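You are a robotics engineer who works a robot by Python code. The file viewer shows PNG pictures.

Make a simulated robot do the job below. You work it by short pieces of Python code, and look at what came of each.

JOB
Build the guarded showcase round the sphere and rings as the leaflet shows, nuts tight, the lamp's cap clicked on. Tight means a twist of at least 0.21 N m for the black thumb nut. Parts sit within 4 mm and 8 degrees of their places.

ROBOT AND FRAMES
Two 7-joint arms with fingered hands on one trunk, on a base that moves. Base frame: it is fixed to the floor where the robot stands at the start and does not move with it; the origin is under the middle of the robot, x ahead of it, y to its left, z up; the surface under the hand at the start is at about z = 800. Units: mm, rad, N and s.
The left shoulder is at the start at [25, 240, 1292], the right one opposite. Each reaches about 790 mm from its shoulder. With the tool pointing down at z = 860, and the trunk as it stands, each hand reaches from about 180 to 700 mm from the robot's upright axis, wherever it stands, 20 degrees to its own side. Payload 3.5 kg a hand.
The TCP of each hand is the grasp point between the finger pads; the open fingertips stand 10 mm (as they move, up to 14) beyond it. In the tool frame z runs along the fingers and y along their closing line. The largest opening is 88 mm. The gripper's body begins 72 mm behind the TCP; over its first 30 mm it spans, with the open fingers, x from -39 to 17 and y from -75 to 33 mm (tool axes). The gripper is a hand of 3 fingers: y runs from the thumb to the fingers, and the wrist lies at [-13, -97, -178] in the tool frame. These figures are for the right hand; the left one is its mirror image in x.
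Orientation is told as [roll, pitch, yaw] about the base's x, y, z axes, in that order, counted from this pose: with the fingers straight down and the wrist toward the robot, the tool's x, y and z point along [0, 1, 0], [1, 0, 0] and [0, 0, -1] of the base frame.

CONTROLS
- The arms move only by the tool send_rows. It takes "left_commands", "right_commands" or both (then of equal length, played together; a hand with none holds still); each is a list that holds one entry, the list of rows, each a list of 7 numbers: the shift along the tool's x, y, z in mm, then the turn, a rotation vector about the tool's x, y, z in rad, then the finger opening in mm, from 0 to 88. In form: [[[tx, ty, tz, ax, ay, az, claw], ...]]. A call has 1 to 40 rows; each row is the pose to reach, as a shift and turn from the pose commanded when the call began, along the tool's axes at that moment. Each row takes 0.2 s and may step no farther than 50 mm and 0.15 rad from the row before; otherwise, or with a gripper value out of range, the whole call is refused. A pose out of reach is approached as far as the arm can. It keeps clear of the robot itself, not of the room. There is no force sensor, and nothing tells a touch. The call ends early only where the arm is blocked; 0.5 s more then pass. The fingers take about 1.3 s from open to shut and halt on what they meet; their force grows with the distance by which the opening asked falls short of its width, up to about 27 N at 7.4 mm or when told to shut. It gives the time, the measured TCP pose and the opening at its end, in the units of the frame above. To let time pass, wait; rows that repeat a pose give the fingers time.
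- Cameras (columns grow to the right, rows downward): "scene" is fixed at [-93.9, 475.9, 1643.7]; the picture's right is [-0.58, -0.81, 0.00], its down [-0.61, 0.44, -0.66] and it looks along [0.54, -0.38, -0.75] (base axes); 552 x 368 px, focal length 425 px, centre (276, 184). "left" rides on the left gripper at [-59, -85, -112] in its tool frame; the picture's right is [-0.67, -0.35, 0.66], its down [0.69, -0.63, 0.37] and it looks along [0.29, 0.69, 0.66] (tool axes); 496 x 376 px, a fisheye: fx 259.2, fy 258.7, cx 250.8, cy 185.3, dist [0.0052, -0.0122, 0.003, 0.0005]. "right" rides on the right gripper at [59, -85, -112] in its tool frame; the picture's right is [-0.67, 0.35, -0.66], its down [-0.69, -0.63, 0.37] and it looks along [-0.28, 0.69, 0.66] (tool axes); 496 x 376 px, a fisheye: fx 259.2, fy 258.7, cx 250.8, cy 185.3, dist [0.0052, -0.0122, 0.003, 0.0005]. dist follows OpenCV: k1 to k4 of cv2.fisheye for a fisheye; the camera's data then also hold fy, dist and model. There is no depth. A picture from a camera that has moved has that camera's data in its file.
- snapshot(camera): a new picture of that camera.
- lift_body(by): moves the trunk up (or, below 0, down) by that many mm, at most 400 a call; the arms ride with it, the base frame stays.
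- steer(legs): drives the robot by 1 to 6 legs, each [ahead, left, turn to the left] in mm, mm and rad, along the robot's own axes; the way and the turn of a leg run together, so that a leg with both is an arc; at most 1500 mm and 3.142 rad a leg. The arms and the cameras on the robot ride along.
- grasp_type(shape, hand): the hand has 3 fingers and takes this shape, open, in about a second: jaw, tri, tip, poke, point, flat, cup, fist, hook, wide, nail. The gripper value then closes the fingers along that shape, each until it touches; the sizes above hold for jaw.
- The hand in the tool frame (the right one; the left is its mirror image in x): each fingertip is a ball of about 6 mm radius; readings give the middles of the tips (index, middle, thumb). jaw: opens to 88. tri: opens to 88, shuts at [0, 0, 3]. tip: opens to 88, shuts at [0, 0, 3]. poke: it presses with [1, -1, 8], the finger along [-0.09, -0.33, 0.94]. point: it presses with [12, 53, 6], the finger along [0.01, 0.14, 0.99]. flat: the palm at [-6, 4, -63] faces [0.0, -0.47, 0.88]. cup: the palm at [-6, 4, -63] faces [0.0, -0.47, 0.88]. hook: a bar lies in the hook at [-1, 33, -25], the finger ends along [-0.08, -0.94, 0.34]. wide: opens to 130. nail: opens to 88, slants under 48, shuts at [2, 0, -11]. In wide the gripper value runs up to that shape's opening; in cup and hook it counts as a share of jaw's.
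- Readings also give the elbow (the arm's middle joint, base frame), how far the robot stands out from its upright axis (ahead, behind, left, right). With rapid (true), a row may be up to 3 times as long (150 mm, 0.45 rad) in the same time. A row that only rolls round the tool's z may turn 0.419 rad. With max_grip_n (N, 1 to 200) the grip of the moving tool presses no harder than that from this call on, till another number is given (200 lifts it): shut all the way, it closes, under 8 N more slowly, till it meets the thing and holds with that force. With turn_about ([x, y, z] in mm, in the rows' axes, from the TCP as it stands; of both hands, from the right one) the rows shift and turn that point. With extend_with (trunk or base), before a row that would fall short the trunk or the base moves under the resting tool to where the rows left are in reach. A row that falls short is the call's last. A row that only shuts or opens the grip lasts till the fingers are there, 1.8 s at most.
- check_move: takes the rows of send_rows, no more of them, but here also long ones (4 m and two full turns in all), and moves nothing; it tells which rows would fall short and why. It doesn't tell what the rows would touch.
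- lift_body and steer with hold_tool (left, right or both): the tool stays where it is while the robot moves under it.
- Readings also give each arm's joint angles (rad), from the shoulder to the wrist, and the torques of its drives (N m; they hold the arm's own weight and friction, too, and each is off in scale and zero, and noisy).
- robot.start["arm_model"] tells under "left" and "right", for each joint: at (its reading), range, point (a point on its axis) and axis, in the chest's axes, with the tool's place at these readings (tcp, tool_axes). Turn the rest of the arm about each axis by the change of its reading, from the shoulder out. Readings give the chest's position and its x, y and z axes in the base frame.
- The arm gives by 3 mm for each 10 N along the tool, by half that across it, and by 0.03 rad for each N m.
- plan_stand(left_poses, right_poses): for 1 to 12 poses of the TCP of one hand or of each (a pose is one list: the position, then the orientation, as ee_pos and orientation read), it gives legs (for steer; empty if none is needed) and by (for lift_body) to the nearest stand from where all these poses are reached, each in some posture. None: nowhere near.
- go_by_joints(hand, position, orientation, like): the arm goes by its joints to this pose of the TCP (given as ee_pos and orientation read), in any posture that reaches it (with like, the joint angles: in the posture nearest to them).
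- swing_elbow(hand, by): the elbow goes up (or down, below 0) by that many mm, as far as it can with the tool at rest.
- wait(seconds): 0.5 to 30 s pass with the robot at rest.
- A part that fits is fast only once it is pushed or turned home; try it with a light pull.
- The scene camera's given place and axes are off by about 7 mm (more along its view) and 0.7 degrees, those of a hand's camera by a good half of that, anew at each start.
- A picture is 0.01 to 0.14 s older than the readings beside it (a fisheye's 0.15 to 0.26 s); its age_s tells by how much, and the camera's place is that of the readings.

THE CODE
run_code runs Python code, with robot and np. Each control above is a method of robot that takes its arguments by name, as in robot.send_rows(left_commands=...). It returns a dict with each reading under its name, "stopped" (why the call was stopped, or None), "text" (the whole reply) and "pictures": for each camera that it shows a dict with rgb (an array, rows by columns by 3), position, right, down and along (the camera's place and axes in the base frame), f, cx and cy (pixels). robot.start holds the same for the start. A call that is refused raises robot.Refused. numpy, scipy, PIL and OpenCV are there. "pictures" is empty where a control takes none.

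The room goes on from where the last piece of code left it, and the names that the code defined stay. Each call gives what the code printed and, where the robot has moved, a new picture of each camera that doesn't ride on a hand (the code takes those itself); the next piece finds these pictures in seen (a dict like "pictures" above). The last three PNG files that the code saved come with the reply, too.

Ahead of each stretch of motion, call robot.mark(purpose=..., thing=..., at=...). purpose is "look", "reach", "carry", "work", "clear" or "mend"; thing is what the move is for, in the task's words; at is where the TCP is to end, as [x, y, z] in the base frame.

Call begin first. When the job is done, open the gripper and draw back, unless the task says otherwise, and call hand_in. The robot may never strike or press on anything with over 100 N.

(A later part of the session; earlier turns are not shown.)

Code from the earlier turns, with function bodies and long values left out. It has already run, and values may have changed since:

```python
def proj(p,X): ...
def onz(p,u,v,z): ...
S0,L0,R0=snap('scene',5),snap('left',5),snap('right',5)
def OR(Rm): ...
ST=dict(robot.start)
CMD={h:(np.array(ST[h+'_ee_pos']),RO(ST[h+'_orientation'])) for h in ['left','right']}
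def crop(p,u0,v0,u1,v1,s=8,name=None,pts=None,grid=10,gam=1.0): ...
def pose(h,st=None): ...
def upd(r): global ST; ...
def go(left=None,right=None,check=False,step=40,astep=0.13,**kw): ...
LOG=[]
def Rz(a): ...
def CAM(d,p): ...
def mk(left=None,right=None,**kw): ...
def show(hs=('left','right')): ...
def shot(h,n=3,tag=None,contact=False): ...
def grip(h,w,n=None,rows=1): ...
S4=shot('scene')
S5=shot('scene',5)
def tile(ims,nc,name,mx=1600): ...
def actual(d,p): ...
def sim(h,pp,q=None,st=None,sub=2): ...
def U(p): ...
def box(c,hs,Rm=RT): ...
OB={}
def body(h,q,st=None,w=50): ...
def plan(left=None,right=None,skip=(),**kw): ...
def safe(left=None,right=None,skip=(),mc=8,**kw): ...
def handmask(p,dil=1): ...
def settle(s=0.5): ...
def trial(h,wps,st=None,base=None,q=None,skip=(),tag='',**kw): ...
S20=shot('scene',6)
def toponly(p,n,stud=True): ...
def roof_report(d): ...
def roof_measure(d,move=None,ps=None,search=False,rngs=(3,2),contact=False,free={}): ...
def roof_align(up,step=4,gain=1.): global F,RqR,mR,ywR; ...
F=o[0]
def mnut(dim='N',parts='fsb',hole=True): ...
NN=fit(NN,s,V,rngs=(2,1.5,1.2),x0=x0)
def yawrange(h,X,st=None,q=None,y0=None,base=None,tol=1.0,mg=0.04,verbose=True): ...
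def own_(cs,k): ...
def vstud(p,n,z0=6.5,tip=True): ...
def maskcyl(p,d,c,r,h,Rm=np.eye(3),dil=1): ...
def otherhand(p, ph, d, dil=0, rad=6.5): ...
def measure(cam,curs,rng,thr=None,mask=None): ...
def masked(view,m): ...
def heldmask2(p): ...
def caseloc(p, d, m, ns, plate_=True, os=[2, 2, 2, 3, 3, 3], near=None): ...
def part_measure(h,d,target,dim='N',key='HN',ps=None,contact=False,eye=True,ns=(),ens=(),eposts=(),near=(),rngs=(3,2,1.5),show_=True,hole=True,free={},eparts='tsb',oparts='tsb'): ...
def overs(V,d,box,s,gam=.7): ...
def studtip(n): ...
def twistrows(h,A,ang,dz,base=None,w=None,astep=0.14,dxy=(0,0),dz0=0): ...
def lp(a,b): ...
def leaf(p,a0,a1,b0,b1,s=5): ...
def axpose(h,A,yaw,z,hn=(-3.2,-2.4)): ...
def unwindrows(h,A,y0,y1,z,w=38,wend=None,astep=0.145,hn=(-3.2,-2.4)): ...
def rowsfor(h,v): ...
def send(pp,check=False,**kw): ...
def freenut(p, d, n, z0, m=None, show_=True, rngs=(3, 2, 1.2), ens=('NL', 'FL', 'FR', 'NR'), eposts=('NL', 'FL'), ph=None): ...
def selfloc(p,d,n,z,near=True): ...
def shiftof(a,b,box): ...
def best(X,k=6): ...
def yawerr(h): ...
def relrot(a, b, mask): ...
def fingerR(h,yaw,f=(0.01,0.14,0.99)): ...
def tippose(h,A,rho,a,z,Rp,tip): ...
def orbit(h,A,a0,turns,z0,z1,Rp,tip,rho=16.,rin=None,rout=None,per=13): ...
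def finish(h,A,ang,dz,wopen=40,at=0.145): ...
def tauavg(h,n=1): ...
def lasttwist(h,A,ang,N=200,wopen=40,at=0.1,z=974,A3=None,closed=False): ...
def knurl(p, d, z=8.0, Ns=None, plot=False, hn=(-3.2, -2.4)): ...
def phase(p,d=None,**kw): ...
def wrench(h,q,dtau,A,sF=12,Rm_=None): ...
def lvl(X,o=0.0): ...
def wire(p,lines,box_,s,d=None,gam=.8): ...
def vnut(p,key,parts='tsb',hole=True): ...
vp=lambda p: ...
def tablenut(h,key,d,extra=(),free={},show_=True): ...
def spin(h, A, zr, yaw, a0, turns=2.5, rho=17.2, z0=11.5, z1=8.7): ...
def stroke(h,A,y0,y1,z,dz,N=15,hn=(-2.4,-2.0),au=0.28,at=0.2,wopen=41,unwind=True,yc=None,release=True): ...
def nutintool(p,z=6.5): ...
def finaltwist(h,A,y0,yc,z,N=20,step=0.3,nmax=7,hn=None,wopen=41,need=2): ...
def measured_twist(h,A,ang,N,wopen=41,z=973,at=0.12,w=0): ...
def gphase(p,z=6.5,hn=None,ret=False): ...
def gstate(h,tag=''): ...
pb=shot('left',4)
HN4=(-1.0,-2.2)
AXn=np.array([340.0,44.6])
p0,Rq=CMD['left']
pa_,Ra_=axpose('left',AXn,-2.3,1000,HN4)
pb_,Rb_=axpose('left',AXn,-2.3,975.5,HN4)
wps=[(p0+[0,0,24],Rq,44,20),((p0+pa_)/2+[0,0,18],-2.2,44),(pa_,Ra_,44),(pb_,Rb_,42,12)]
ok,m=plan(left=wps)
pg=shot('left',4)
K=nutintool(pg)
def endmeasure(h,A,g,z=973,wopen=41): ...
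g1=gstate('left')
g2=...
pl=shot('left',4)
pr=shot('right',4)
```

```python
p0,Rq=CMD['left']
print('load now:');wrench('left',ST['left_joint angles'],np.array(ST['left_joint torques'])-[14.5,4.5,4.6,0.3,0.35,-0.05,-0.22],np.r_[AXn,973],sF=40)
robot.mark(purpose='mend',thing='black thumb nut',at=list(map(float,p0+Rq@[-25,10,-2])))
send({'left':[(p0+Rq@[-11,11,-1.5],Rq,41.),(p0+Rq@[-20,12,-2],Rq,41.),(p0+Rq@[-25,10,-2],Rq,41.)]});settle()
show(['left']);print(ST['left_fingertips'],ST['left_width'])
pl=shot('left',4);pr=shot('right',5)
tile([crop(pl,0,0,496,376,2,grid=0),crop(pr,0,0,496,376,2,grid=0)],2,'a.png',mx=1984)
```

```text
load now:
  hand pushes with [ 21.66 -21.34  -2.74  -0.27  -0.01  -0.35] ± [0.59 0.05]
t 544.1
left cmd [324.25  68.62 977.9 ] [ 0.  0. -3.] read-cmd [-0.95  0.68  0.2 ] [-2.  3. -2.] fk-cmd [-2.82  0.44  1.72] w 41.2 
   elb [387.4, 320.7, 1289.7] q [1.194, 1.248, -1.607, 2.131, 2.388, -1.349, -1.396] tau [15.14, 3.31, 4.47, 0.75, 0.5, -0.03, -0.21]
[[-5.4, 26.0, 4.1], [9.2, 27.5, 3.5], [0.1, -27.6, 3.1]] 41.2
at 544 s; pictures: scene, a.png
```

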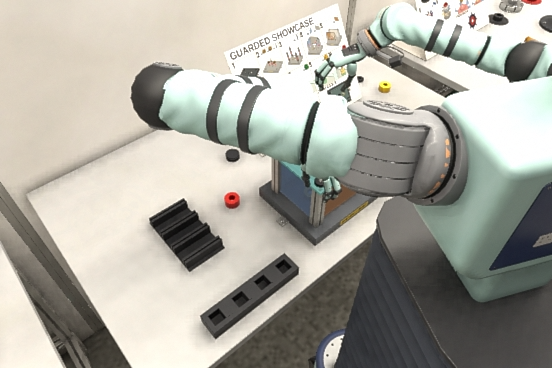

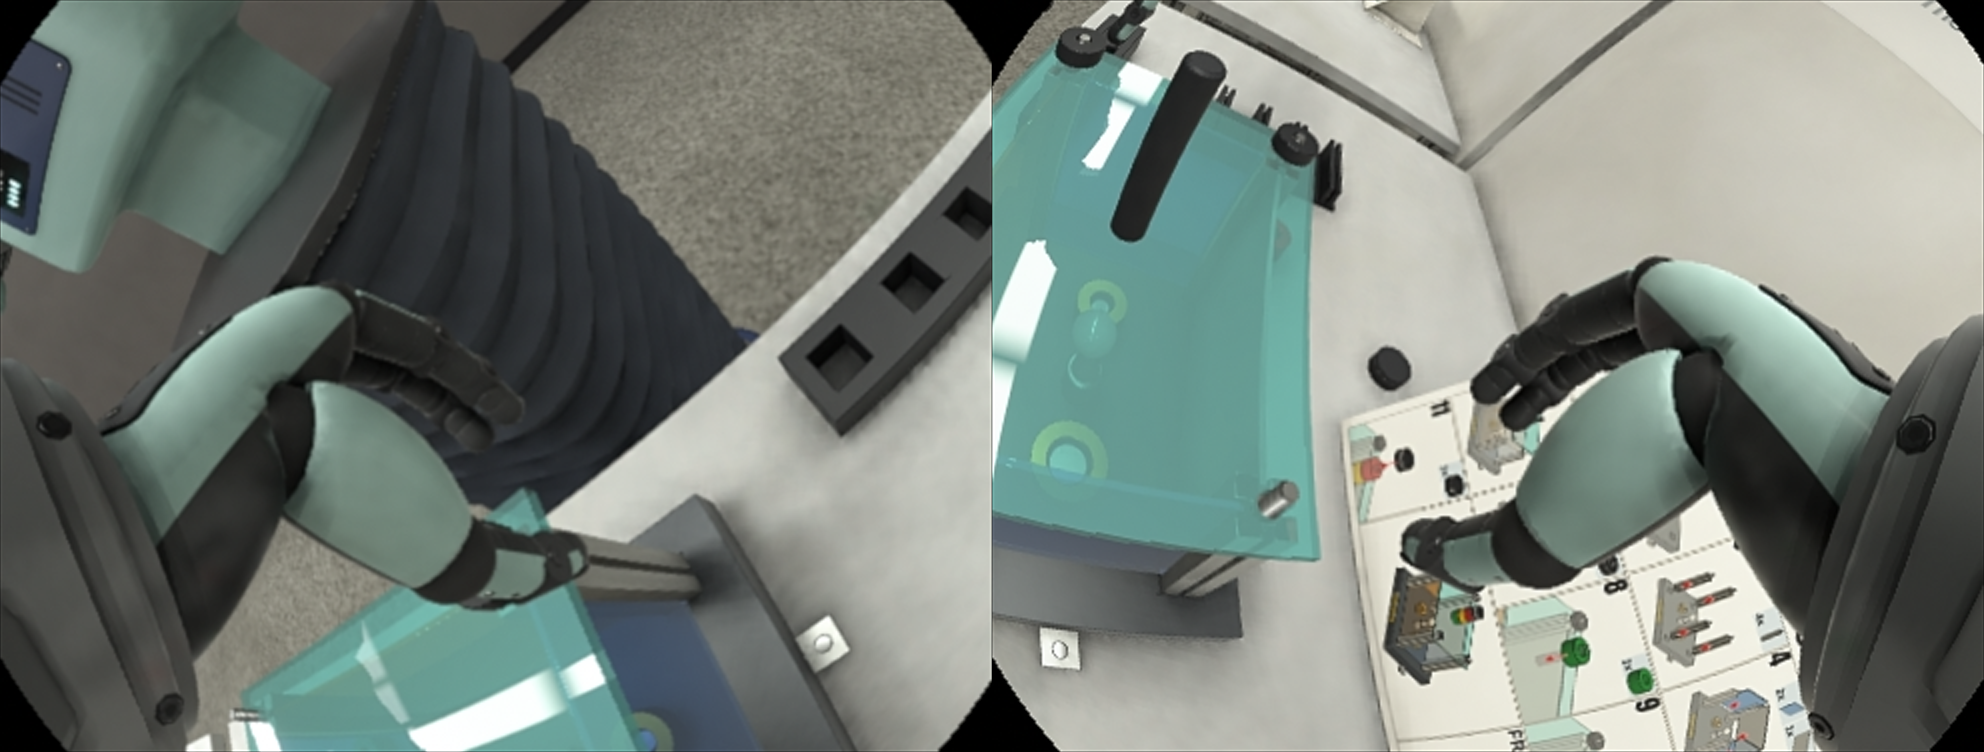

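```python
HN5=(1.0,-2.2)
p0,Rq=CMD['left'];pa_,Ra_=axpose('left',AXn,-2.5,999,HN5)
wps=[(p0+[0,0,20],Rq,44,15),(pa_,Ra_,44,20)]
safe(left=wps);settle();pg=shot('left',6)
f,K=knurl(pg,NN,z=31);print(K,round(float(np.degrees(np.angle(f(24))/24)),1),round(abs(f(24)),2))
dd,V=selfloc(pg,NN,'NL',-9);P_,Rm=actual(dd,pg);print('nut',P_+Rm@K)
tile([overs(V,dd,(0,0,496,376),2),crop(pg,240,205,330,295,8,gam=.7)],2,'a.png',mx=1984)
```

```text
7 rows: every row is in reach
  left elbow z min 1294 end [ 372.48  342.36 1304.8 ] q [ 1.2   1.34 -1.57  2.17  2.33 -1.05 -1.14] | clear {}
t 545.9
left cmd [338.84  42.48 999.  ] [ 0.   0.  -2.5] read-cmd [ 0.76  0.92 -0.3 ] [-0.  7.  1.] fk-cmd [-1.58  1.18  1.38] w 42.4 
   elb [372.2, 347.2, 1302.6] q [1.18, 1.347, -1.552, 2.175, 2.335, -1.058, -1.129] tau [14.1, 3.48, 4.75, 0.53, 0.49, 0.04, -0.24]
[ 0.32 -1.43 30.86] -4.6 0.09
pos-cmd [ 0.66  2.77 -1.38] rot-cmd [-9.5  3.5  1.4] tau [13.57, 4.3, 4.69, 0.99, 0.4, 0.11, -0.26] q [1.18, 1.347, -1.552, 2.175, 2.335, -1.058, -1.131]
nut [340.72  45.56 966.75]
at 546 s; pictures: scene, a.png
```

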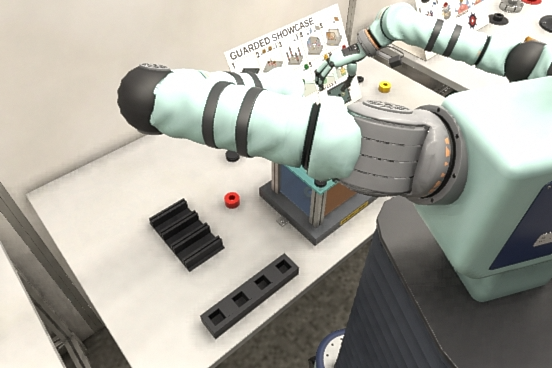

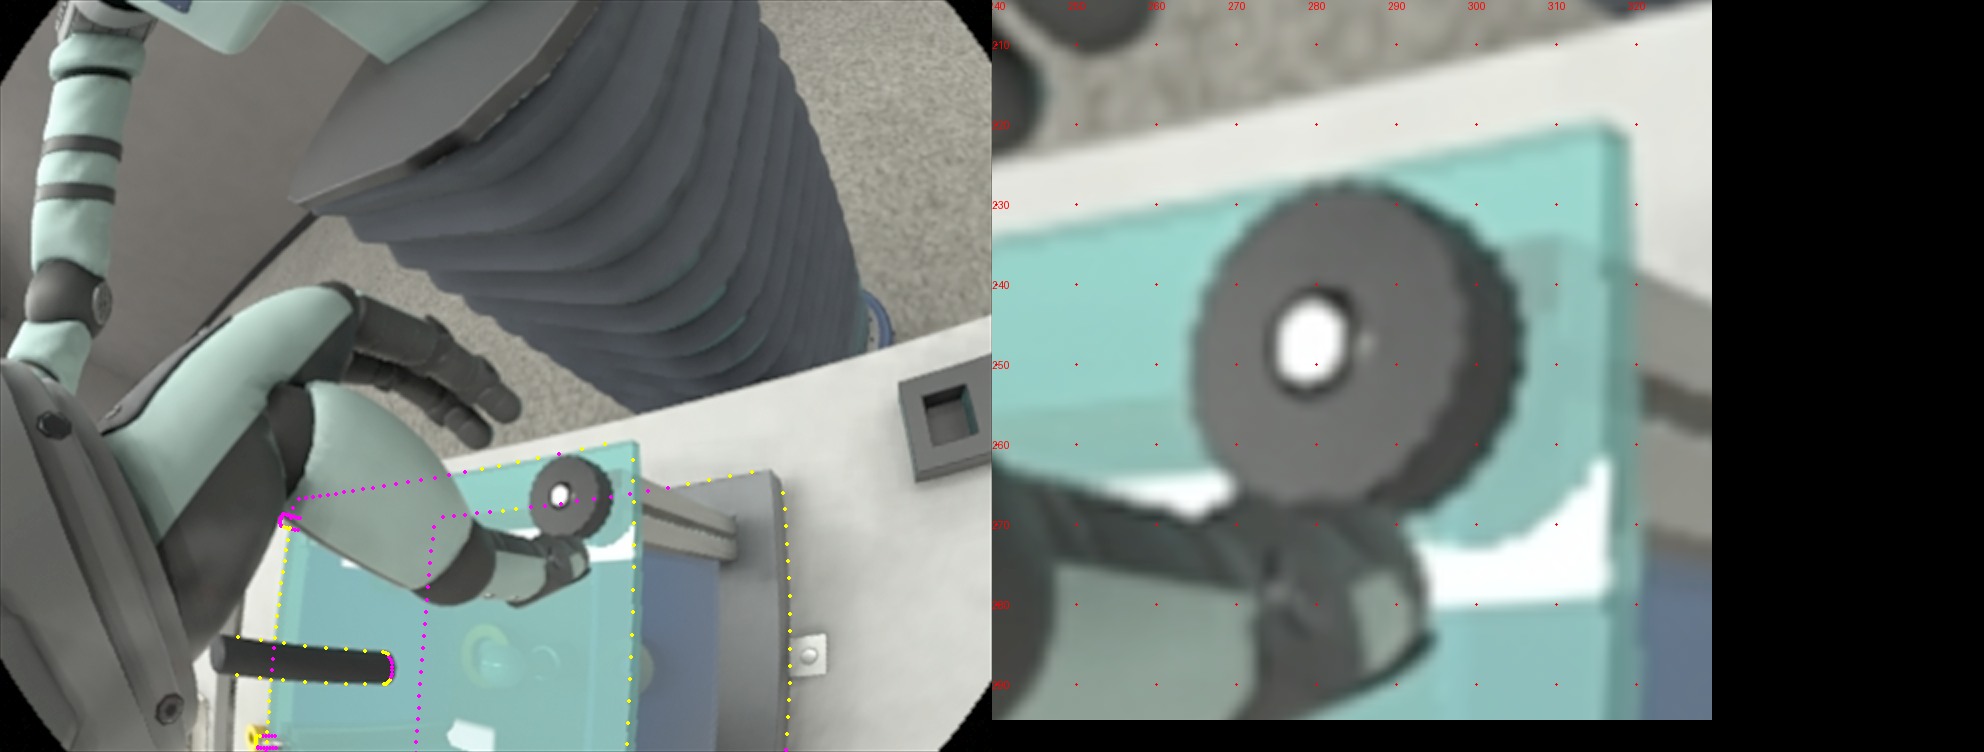

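```python
pb_,Rb_=axpose('left',AXn,-2.3,975.9,HN5)
go(left=[(pb_+[0,0,8],Rb_,40,15),(pb_,Rb_,38,8)])
robot.mark(purpose='work',thing='black thumb nut',at=list(map(float,pb_)))
grip('left',0,16);g0=gstate('left','shut')
def stepstwist(h,A,steps,dmax=6.5,wmin=12.5,dt7=None,t70=None):
    gs=[];sx=1 if h=='right' else -1
    for a in steps:
        send({h:twistrows(h,A,a,0,astep=0.13)});gs.append(gstate(h));tp=np.array(ST[h+'_fingertips'])
        if (tp[0,0]+tp[1,0])/2-tp[2,0]+2*sx>dmax or ST[h+'_width']<wmin or tp[2,2]<0:print('stop: grip is giving');break
        if dt7 and abs(ST[h+'_joint torques'][6]-t70)>dt7:print('stop: torque');break
    return gs
gs=stepstwist('left',AXn,[-0.393,-0.33],dt7=0.33,t70=-0.22)
tile([crop(p,205,200,295,290,7,gam=.7) for p in[g0]+gs],3,'a.png',mx=2000)
```

```text
t 547.5
left cmd [339.28  42.29 975.9 ] [ 0.   0.  -2.3] read-cmd [-0.38  1.21 -0.4 ] [1. 2. 2.] fk-cmd [-2.98  1.58  2.68] w 36.7 
   elb [361.7, 352.9, 1296.1] q [1.121, 1.361, -1.593, 2.19, 2.176, -0.853, -1.033] tau [12.95, 4.33, 4.33, 1.03, 0.36, 0.06, -0.26]
grip left 23.1 [[-4.8, 15.7, 3.7], [8.3, 16.7, 3.4], [-0.1, -20.0, 2.2]]
shut yaw -131.8 drag 2.8 w 12.0 thumb [ -2.1 -18.8   3.1] [-1.4 -0.8  1.5] yawerr 2 phase (-4.0, 0.1, 76) [11.61, 3.72, 3.71, 0.16, 0.1, -0.13, -0.26]
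 yaw -154.3 drag 4.5 w 9.1 thumb [ -3.7 -14.6   3.1] [-1.4  0.6  1.4] yawerr 1 phase (-5.1, 0.08, 65) [13.17, 4.05, 4.45, 0.55, 0.27, 0.08, -0.24]
stop: grip is giving
at 551 s; pictures: scene, a.png
```

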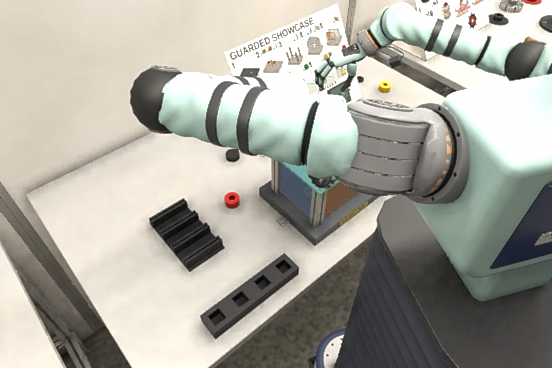

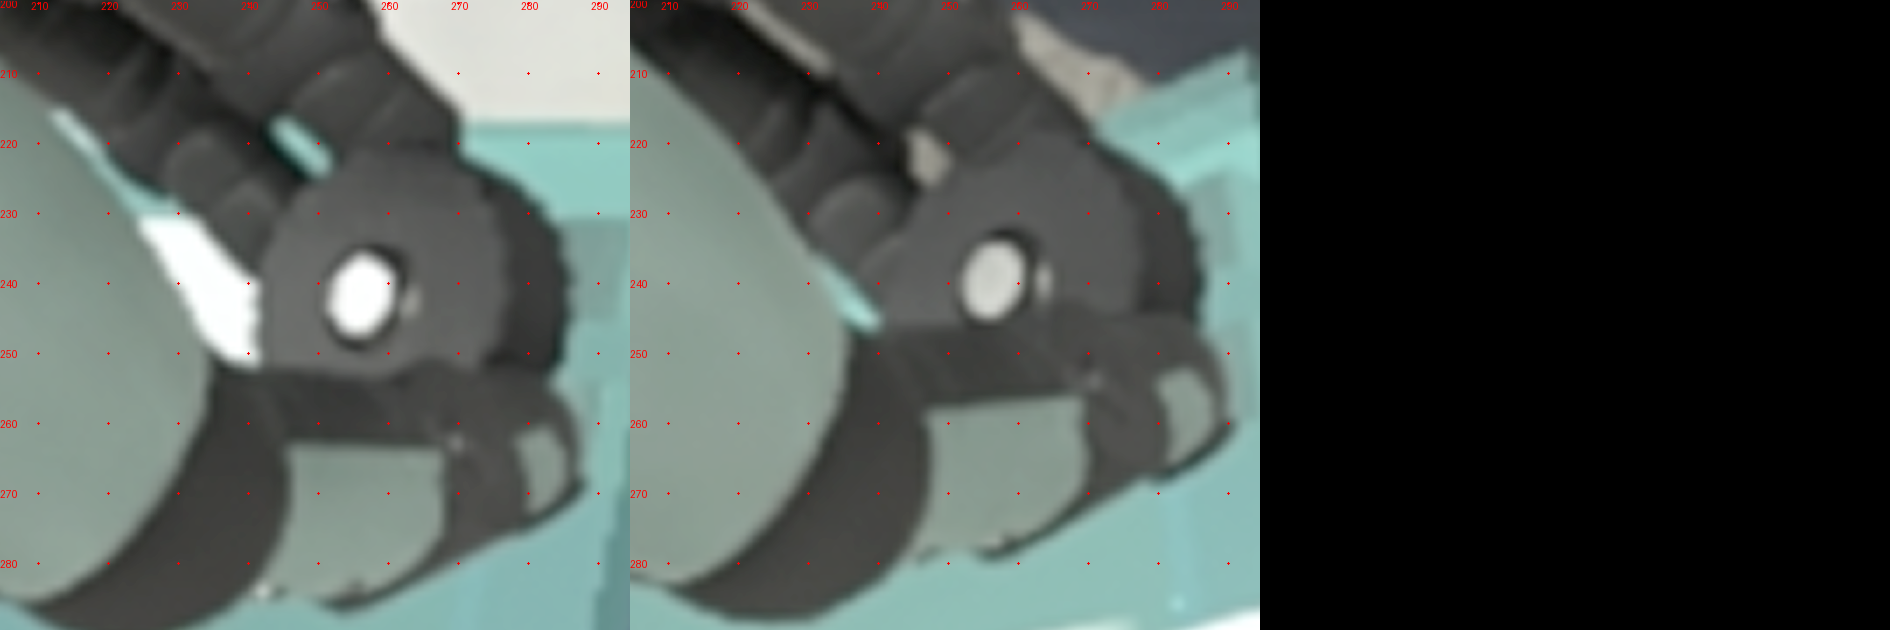

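```python
grip('left',38,200);print(np.round(pose('left')[0]-CMD['left'][0],1),ST['left_joint torques'])
HN6=(-1.8,-2.2);yc=OR(CMD['left'][1])[2]
rows=unwindrows('left',AXn,yc,-2.2,974.7,w=38,astep=0.12,hn=HN6);rows=rows[:-1]+[axpose('left',AXn,-2.2,974.7,HN6)+(36.,)]
send({'left':rows});print(np.round(pose('left')[0]-CMD['left'][0],1),ST['left_joint torques'])
grip('left',0,12);g0=gstate('left','shut');print(ST['left_fingertips'])
crop(g0,205,200,295,290,7,name='a.png',gam=.7)
```

```text
grip left 36.2 [[-6.0, 25.0, 3.2], [10.5, 24.7, 4.5], [-0.1, -26.4, 2.7]]
[-0.9  1.1  0. ] [14.3, 4.08, 4.34, 0.93, 0.34, 0.04, -0.22]
[-1.3 -1.   1. ] [10.95, 3.92, 3.32, -0.1, 0.14, 0.02, -0.31]
grip left 22.7 [[-5.1, 15.8, 3.3], [8.6, 16.8, 3.1], [-0.2, -18.3, 2.4]]
shut yaw -126.1 drag 1.1 w 11.2 thumb [ -1.1 -19.8   3.4] [-3.3 -1.3  1.6] yawerr -3 phase (-6.8, 0.09, 72) [11.42, 5.49, 3.51, -2.43, -0.55, -0.11, -0.35]
[[-6.6, 10.3, 4.4], [10.5, 9.9, 4.2], [-1.1, -19.8, 3.4]]
at 555 s; pictures: scene, a.png
```

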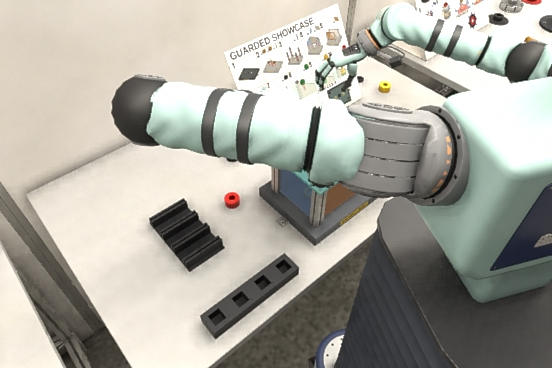

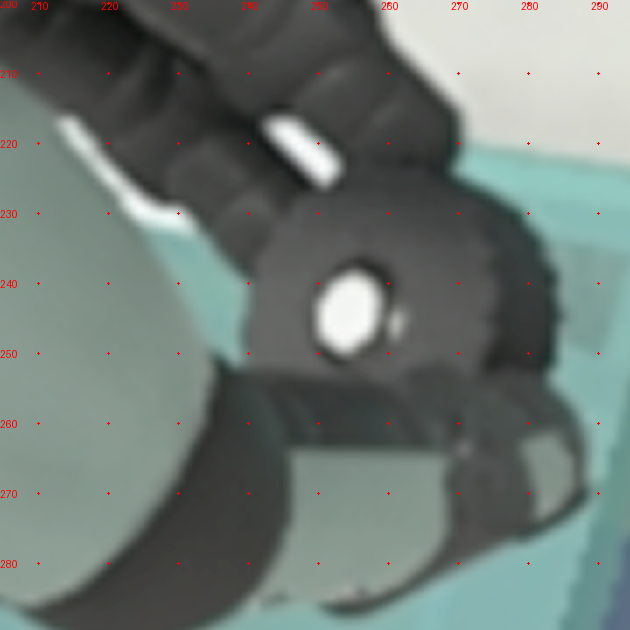

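```python
send({'left':twistrows('left',AXn,-0.393,1.2,astep=0.13)});g1=gstate('left');print(ST['left_fingertips'])
tile([crop(p,205,200,295,290,7,gam=.7) for p in[g0,g1]],3,'a.png',mx=2000)
```

```text
yaw -148.6 drag 6.8 w 1.1 thumb [-6.6 -9.3  2.6] [-3.6  4.   0.6] yawerr -3 phase (-5.2, 0.05, 30) [15.45, 2.7, 6.25, -2.26, -0.5, 1.24, -0.63]
[[-5.9, 3.2, 4.0], [10.3, 11.8, 5.1], [-6.6, -9.3, 2.6]]
at 558 s; pictures: scene, a.png
```

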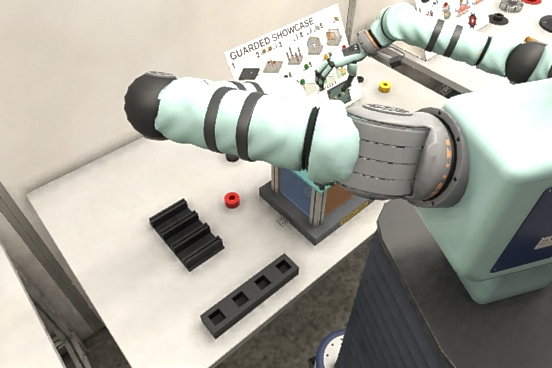

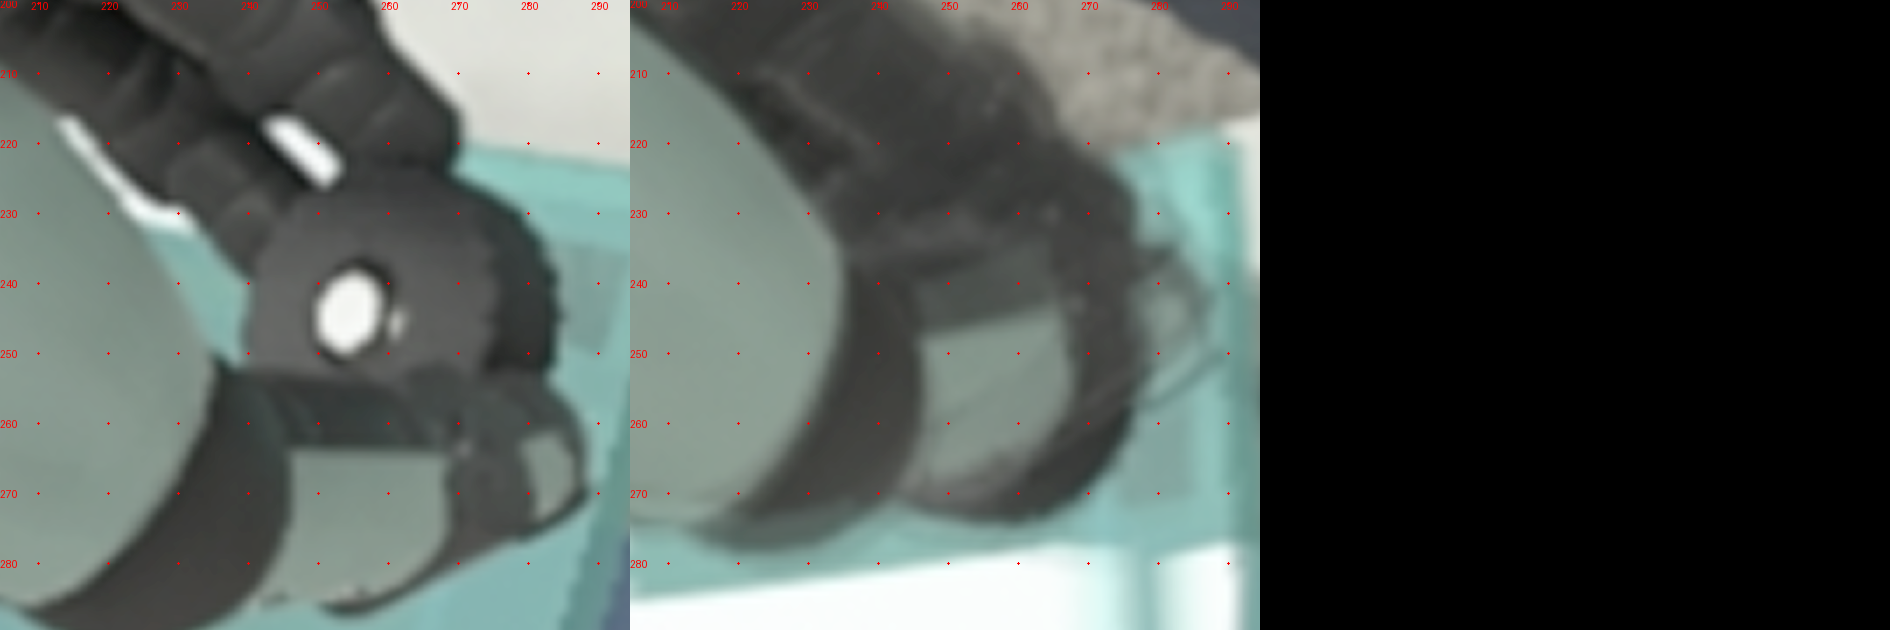

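```python
settle();show(['left']);print(ST['left_fingertips'],ST['left_width'])
pl=shot('left',2);pr=shot('right',3)
tile([crop(pl,190,180,320,310,5,gam=.7),crop(pr,0,0,130,100,5,gam=.7)],2,'a.png',mx=2000)
```

```text
t 561.8
left cmd [337.18  44.99 975.9 ] [ 0.    0.   -2.59] read-cmd [-4.18  3.21  0.5 ] [-6. 12. -2.] fk-cmd [-6.81  4.14  1.15] w 2.4 
   elb [374.5, 337.0, 1287.0] q [1.141, 1.295, -1.566, 2.128, 2.33, -1.094, -1.216] tau [18.61, 3.81, 7.95, -3.39, -0.72, 1.47, -0.55]
[[-3.9, -6.6, -0.6], [9.8, 7.8, 3.6], [-12.1, 3.3, -2.0]] 2.4
at 563 s; pictures: scene, a.png
```

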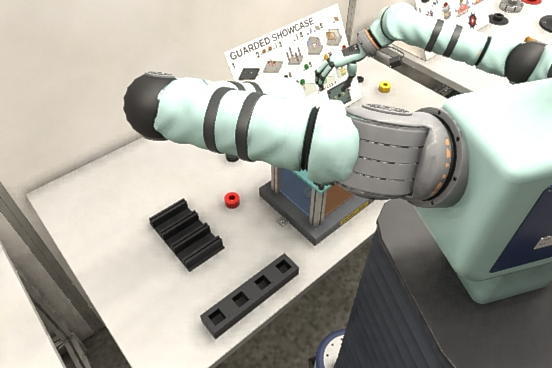

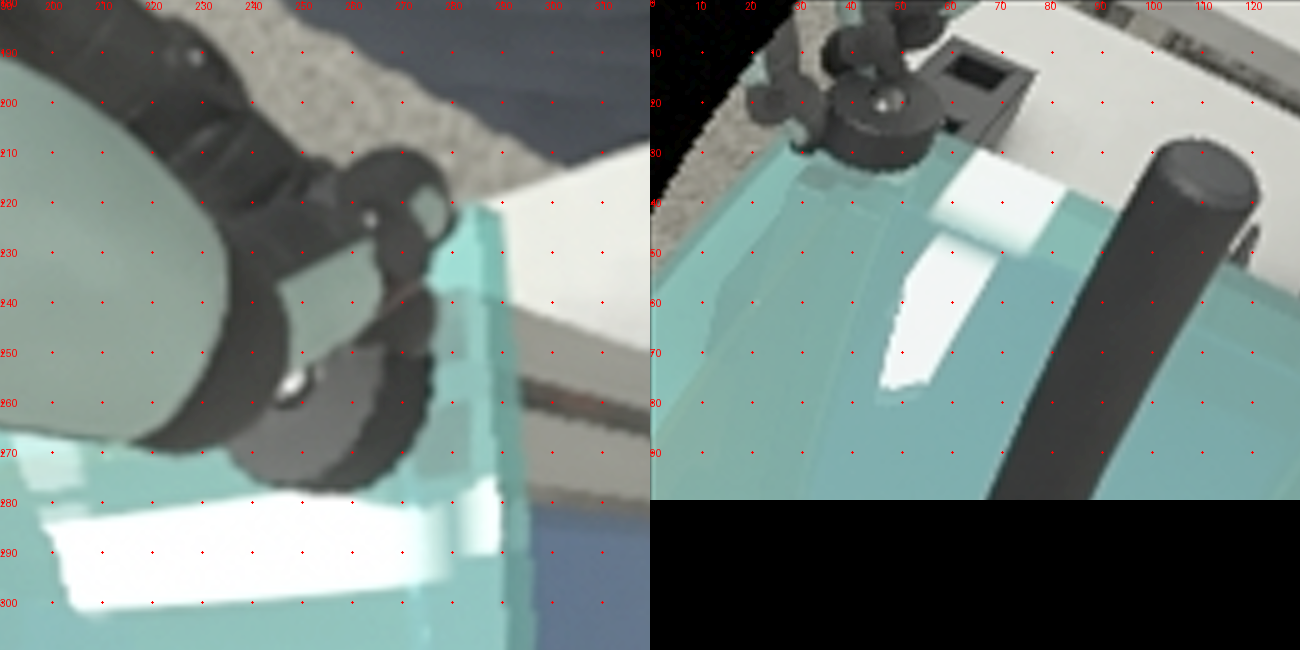

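```python
q=ST['left_joint angles'];base=np.array([14.3,4.08,4.34,0.93,0.34,0.04,-0.22])
wrench('left',q,np.array([15.45,2.7,6.25,-2.26,-0.5,1.24,-0.63])-base,np.r_[AXn,973]);wrench('left',q,np.array(ST['left_joint torques'])-base,np.r_[AXn,973])
p0,Rq=CMD['left']
robot.mark(purpose='mend',thing='black thumb nut',at=list(map(float,p0+Rq@[-6,6,-28])))
send({'left':[(p0+Rq@[-7,9,-0.5],Rq,0.),(p0+Rq@[-12,14,-5],Rq,0.),(p0+Rq@[-12,14,-17],Rq,0.),(p0+Rq@[-10,11,-25],Rq,10.)]})
send({'left':[(p0+Rq@[-5,6,-28],Rq,44.),(p0+Rq@[0,0,-28],Rq,44.),(p0+Rq@[0,0,-28],Rq,44.)]},max_grip_n=200);settle()
show(['left']);print(ST['left_fingertips'],ST['left_width'])
pg=shot('left',6);f,K=knurl(pg,NN,z=35);print(K,round(float(np.degrees(np.angle(f(24))/24)),1),round(abs(f(24)),2))
pr=shot('right',5)
tile([crop(pg,0,0,496,376,2,grid=0),crop(pr,0,0,496,376,2,grid=0)],2,'a.png',mx=1984)
```

```text
hand pushes with [ 6.59 -7.86 -6.37 -0.12 -0.01 -0.01] ± [0.56 0.05]
  hand pushes with [10.76 -7.1  -0.83 -0.05 -0.02  0.13] ± [0.56 0.05]
t 565.9
left cmd [ 337.18   44.99 1003.9 ] [ 0.    0.   -2.59] read-cmd [-1.88  1.51 -1.6 ] [-1.  5. -1.] fk-cmd [-1.54  0.69  1.03] w 43.9 
   elb [372.8, 338.1, 1306.9] q [1.204, 1.332, -1.559, 2.168, 2.374, -1.126, -1.176] tau [14.2, 3.86, 4.76, 0.76, 0.41, 0.15, -0.22]
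[[-5.0, 28.3, 3.0], [9.4, 28.3, 3.5], [1.1, -28.9, 2.2]] 43.9
[ 2.91 -1.9  35.32] 5.4 0.09
at 566 s; pictures: scene, a.png
```

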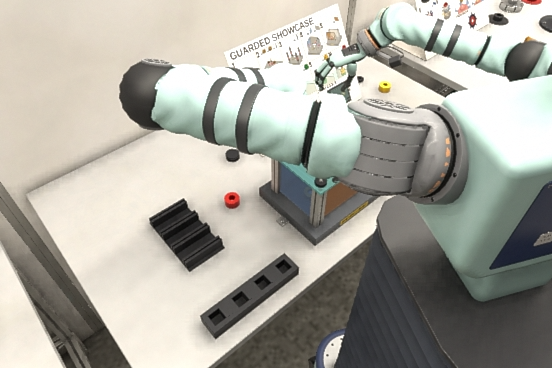

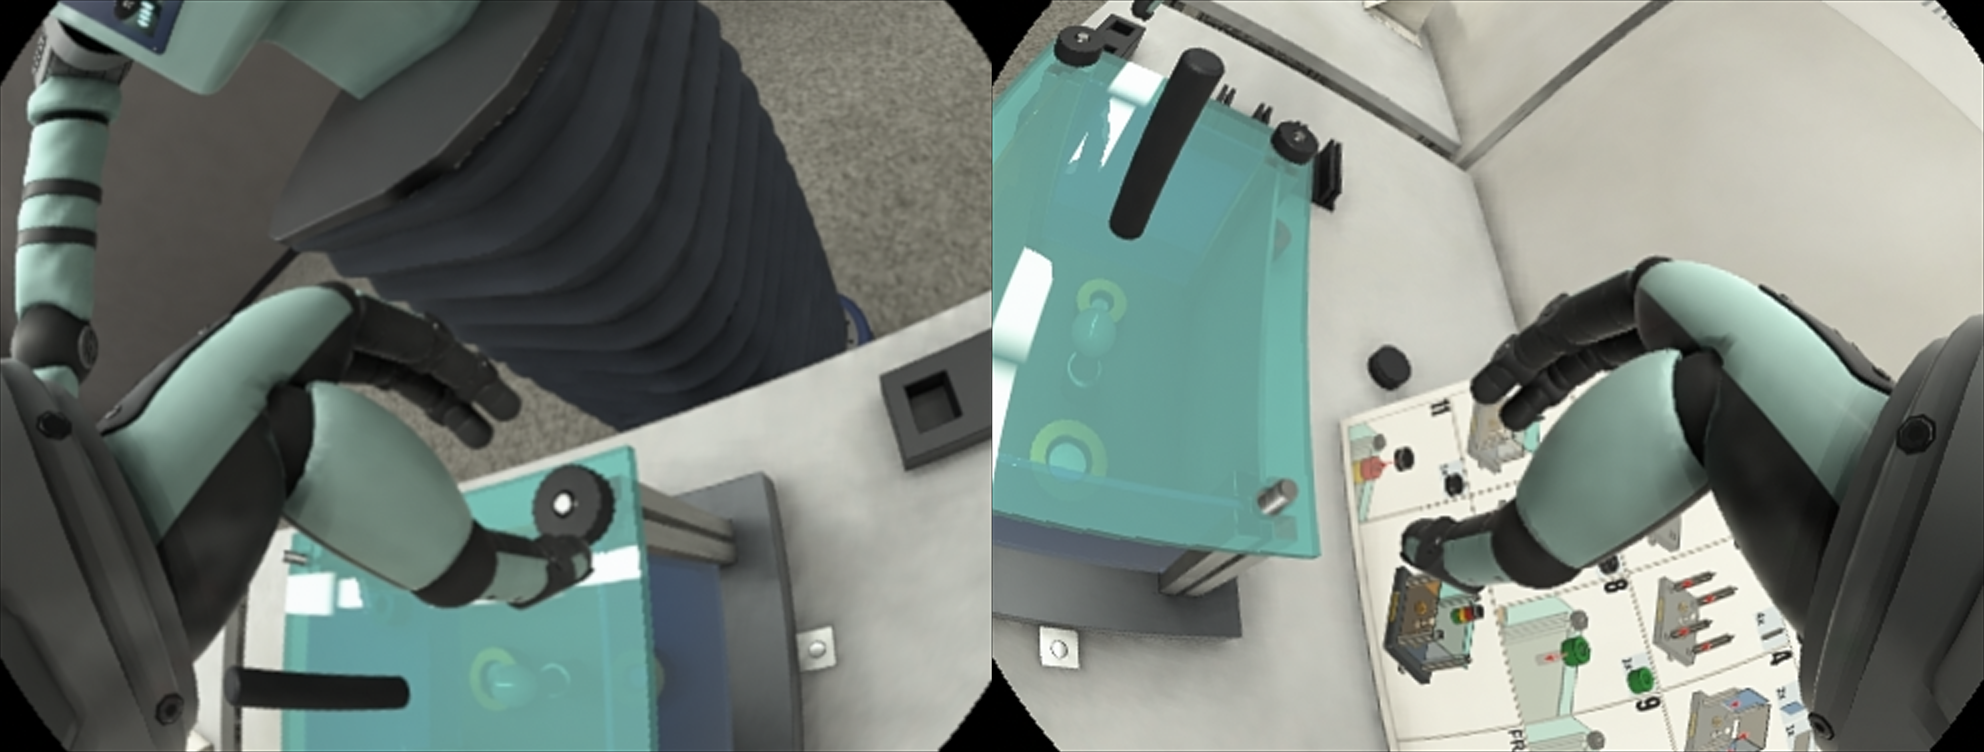

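```python
SS=[p for p in LOG if p['h']=='scene'];print([(p['id'],p.get('tag')) for p in SS])
tile([crop(p,0,0,552,368,1.4,grid=0,gam=.7) for p in (S0,S4,S5,S20)],2,'a.png')
r=upd(robot.wait(seconds=0.5)) if False else None
print(ST['stands out'])
```

```text
[(0, 'start'), (4, None), (6, None), (16, None), (19, None), (24, None), (26, None), (28, None), (29, None), (31, None), (35, None), (37, None), (39, None), (41, None), (43, None), (47, None), (54, None), (57, None), (152, None), (185, None), (190, None)]
[562.0, 265.0, 562.0, 325.0]
at 566 s; pictures: a.png
```

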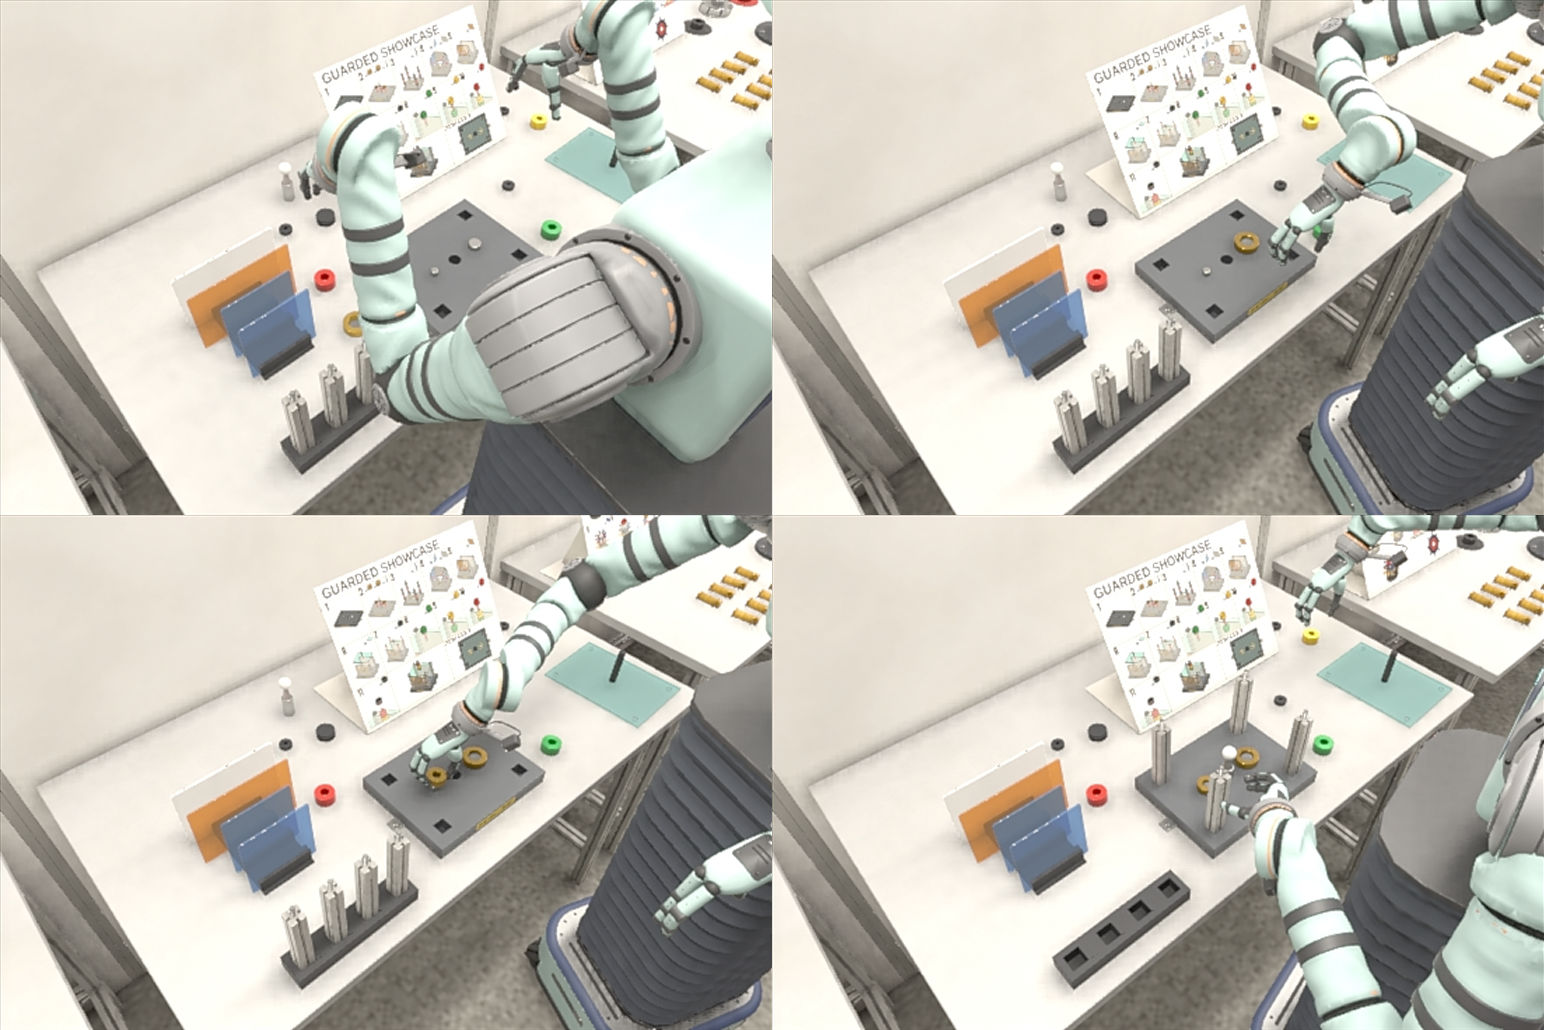

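```python
cam=CAM(NN,S5)
for nm,(u,v,z) in dict(legfoot=(577/1.4,(880-515)/1.4,0),neighcorner=(747/1.4,(690-515)/1.4,799),tablecorner=(697/1.4,(690-515)/1.4,799.4),neighrear=(497/1.4,(561-515)/1.4,799)).items():print(nm,np.round(U(onz(cam,u,v,z))))
cam20=CAM(NN,S20)
for nm,(u,v,z) in dict(neighcorner=((1520-772)/1.4,(676-515)/1.4,799),tablecorner=((1473-772)/1.4,(691-515)/1.4,799.4),neighrear=((1269-772)/1.4,(561-515)/1.4,799)).items():print(nm,np.round(U(onz(cam20,u,v,z))))
def rect(S,x0,x1,y0,y1,z):
    c=[np.r_[np.array(S[:2])+Rz(S[2])[:2,:2]@[x,y],z] for x,y in((x0,y0),(x1,y0),(x1,y1),(x0,y1))];c=[U(a) for a in c];return [(c[i],c[(i+1)%4]) for i in range(4)]
SB=(38,-443,1.31)
LN=rect(SB,-245,245,-245,245,0)+rect(SB,-220,220,-190,190,280)+rect(SB,-170,170,-150,150,800)+[((270,-650,0),(270,-650,780)),((240,-678,799),(240,-300,799))]
tile([wire(S5,LN,(340,80,552,368),4,gam=.55),wire(S20,LN[-2:],(340,80,552,368),4,gam=.55)],2,'a.png',mx=1700)
```

```text
legfoot [ 307. -640.    0.]
neighcorner [ 184. -774.  799.]
tablecorner [ 255. -690.  799.]
neighrear [ 922. -773.  799.]
neighcorner [ 206. -823.  799.]
tablecorner [ 248. -694.  799.]
neighrear [ 922. -774.  799.]
at 566 s; pictures: a.png
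```

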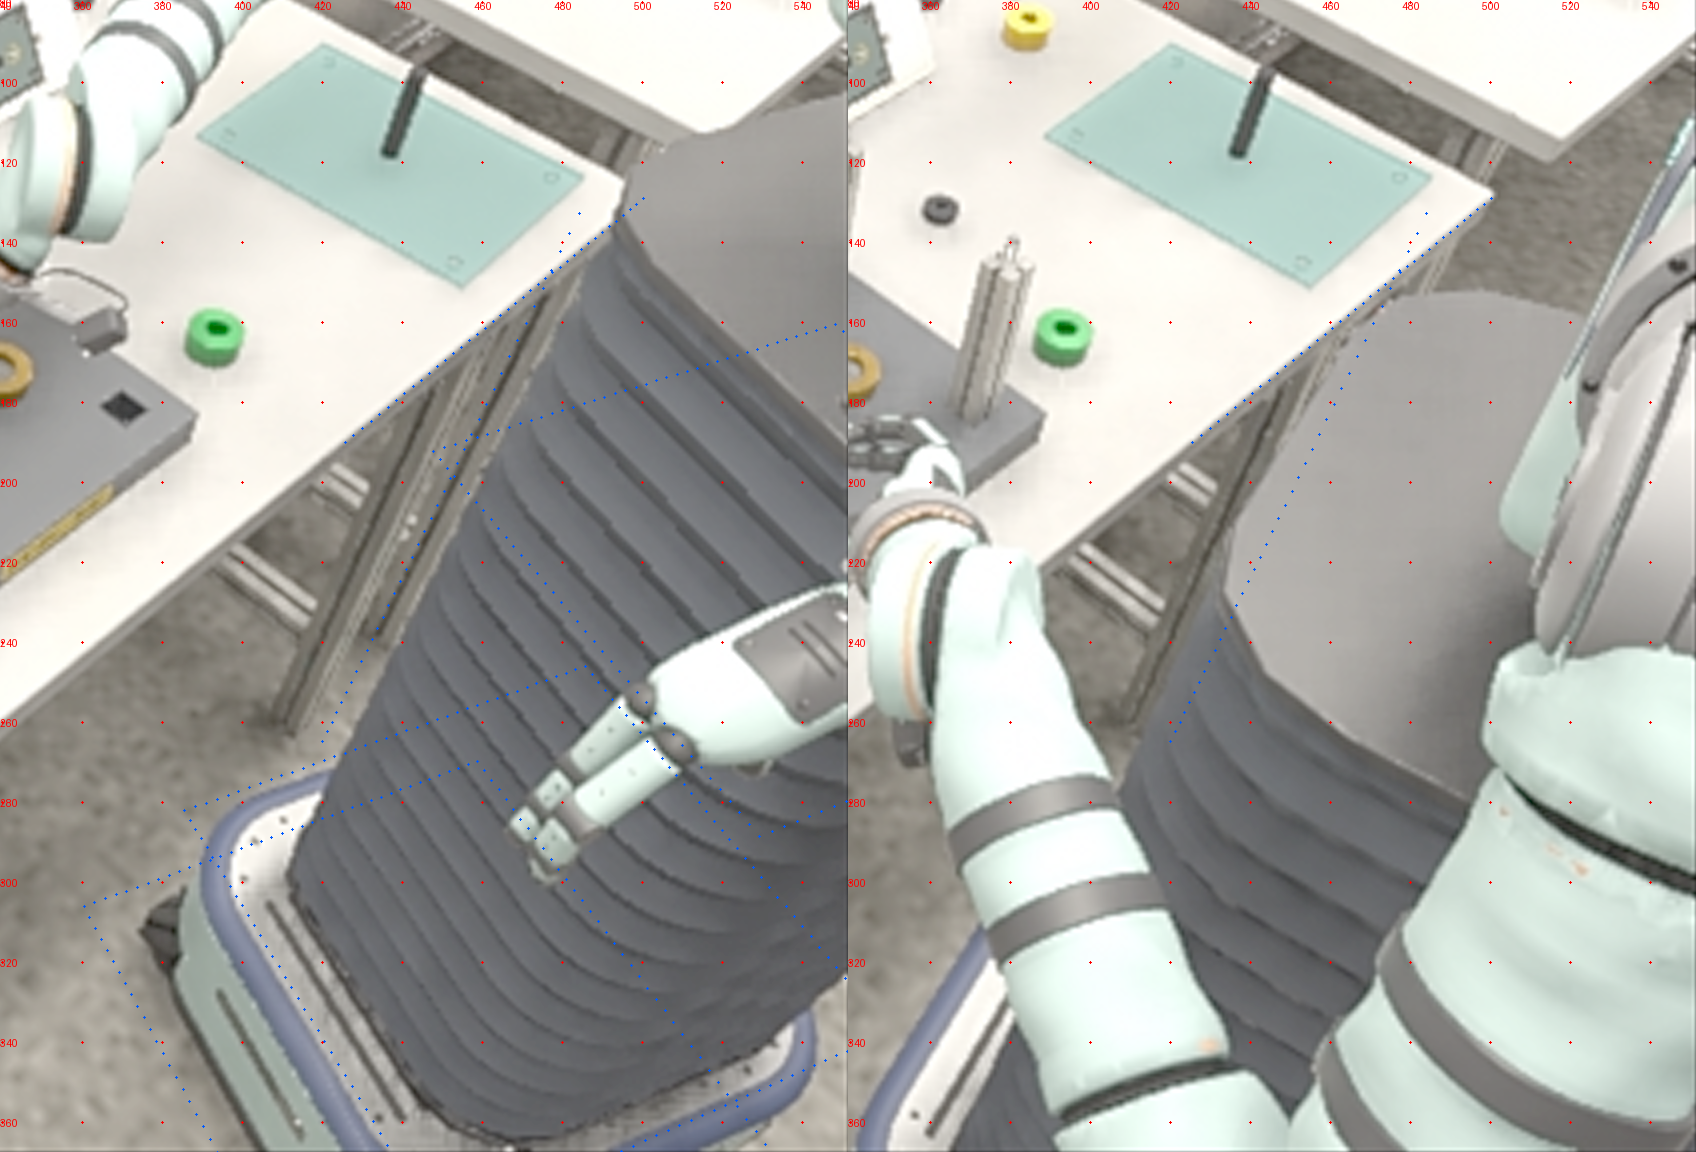

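```python
HR=(-2.6,-2.4)
p0,Rq=CMD['left'];wl=[(p0+[15,25,50],-2.2,44),([440,160,1070],-0.9,44)]
pa_,Ra_=axpose('right',AXn,1.45,1002,HR);pb_,Rb_=axpose('right',AXn,1.45,976.6,HR)
wr=[([450,-125,1075],1.15,44),([365,-30,1062],1.35,44),(pa_+[0,-4,18],Ra_,44),(pa_,Ra_,43,20),(pb_,Rb_,40,10)]
pp=mk(wl,wr);dm=1e9
ol=sim('left',pp['left']);orr=sim('right',pp['right'])
for (ql,_),(qr,_) in zip(ol,orr):
    for n1,c1,r1 in body('left',ql):
        for n2,c2,r2 in body('right',qr):dm=min(dm,np.linalg.norm(c1-c2)-r1-r2)
print('hand to hand',round(dm),min(np.linalg.norm(a[0]-b[0]) for a,b in zip(pp['left'],pp['right'])))
ok,m=plan(left=wl,right=wr);assert ok and m>8 and dm>25
robot.mark(purpose='reach',thing='black thumb nut',at=list(map(float,pb_)))
go(left=wl,right=wr);settle();pg=shot('right',5);K=nutintool(pg);print('nut in tool',K,phase(pg),gphase(pg));TO=ST['right_joint torques'];print(TO,np.round(pose('right')[0]-CMD['right'][0],1))
crop(pg,200,190,290,280,7,name='a.png',gam=.7)
```

```text
hand to hand 44 112.86944161650639
15 rows: every row is in reach
  left elbow z min 1312 end [ 227.17  433.2  1390.19] q [ 1.16  1.98 -1.56  2.36  1.55 -0.47  0.29] | clear {}
  right elbow z min 1141 end [ 223.58 -313.34 1140.87] q [ 1.08  0.04 -1.23  1.54  1.48 -1.22  0.1 ] | clear {'postNL': (39, 'thumbroot', 14), 'nutNL': (38, 'thumbroot', 14)}
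t 569.3
left cmd [ 440.  160. 1070.] [ 0.   0.  -0.9] read-cmd [ 0.4 -1.3 -0.6] [ 1.  2. -3.] fk-cmd [-1.94 -1.05  0.07] w 43.9 
   elb [227.7, 430.5, 1391.6] q [1.086, 1.984, -1.482, 2.367, 1.56, -0.478, 0.295] tau [6.52, 4.83, 4.15, -1.01, 0.26, 0.34, -0.21]
right cmd [337.71  47.3  976.6 ] [0.   0.   1.45] read-cmd [-1.01  0.6   0.2 ] [-2.  0.  1.] fk-cmd [-2.06 -0.12  0.98] w 40.9 
   elb [224.5, -312.8, 1141.4] q [1.084, 0.051, -1.234, 1.552, 1.485, -1.225, 0.11] tau [10.01, -0.2, 4.92, 2.74, 0.0, 0.37, 0.1]
nut in tool [-3.34 -2.67  7.42] (5.0, 0.12) (5.7, 0.13, 92)
[9.46, -0.01, 5.35, 2.8, 0.07, 0.35, 0.1] [-1.1  0.7  0.3]
at 570 s; pictures: scene, a.png
```

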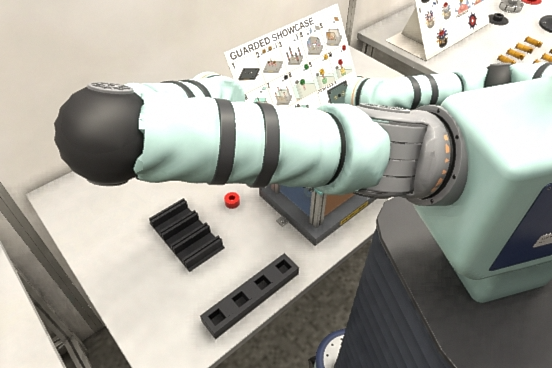

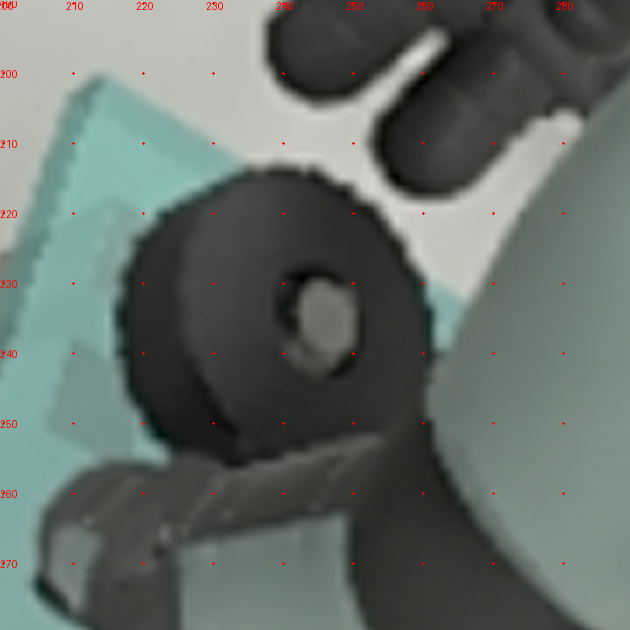

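```python
robot.mark(purpose='work',thing='black thumb nut',at=list(map(float,pb_)))
grip('right',0,15);g0=gstate('right','shut');print(ST['right_fingertips'])
gs=stepstwist('right',AXn,[-0.393,-0.393],wmin=11);print(ST['right_fingertips'])
tile([crop(p,200,190,290,280,7,gam=.7) for p in[g0]+gs],3,'a.png',mx=2000)
```

```text
grip right 19.5 [[4.8, 13.0, 3.5], [-10.1, 15.3, 3.3], [0.9, -18.3, 2.0]]
shut yaw 83.1 drag -0.3 w 18.7 thumb [ -0.1 -18.8   2.9] [-0.9  0.1  0.1] yawerr 1 phase (7.0, 0.13, 67) [9.86, 0.04, 5.78, 2.02, -0.33, 0.3, 0.01]
[[5.0, 11.9, 2.9], [-9.8, 12.7, 2.8], [-0.1, -18.8, 2.9]]
 yaw 60.6 drag 1.4 w 17.8 thumb [ -1.6 -20.2   2.1] [-0.8  0.5 -0.8] yawerr 8 phase (1.0, 0.13, 74) [10.11, 2.27, 6.39, 0.94, -1.13, -0.4, 0.11]
 yaw 38.0 drag -11.5 w 2.1 thumb [ 9.9  4.2 -3.2] [0.3 4.7 0. ] yawerr 3 phase (None, 19) [7.3, 4.98, 3.46, 0.68, -0.32, -2.37, -0.26]
stop: grip is giving
[[2.9, 0.3, 1.0], [-10.1, 6.7, 3.8], [9.9, 4.2, -3.2]]
at 577 s; pictures: scene, a.png
```

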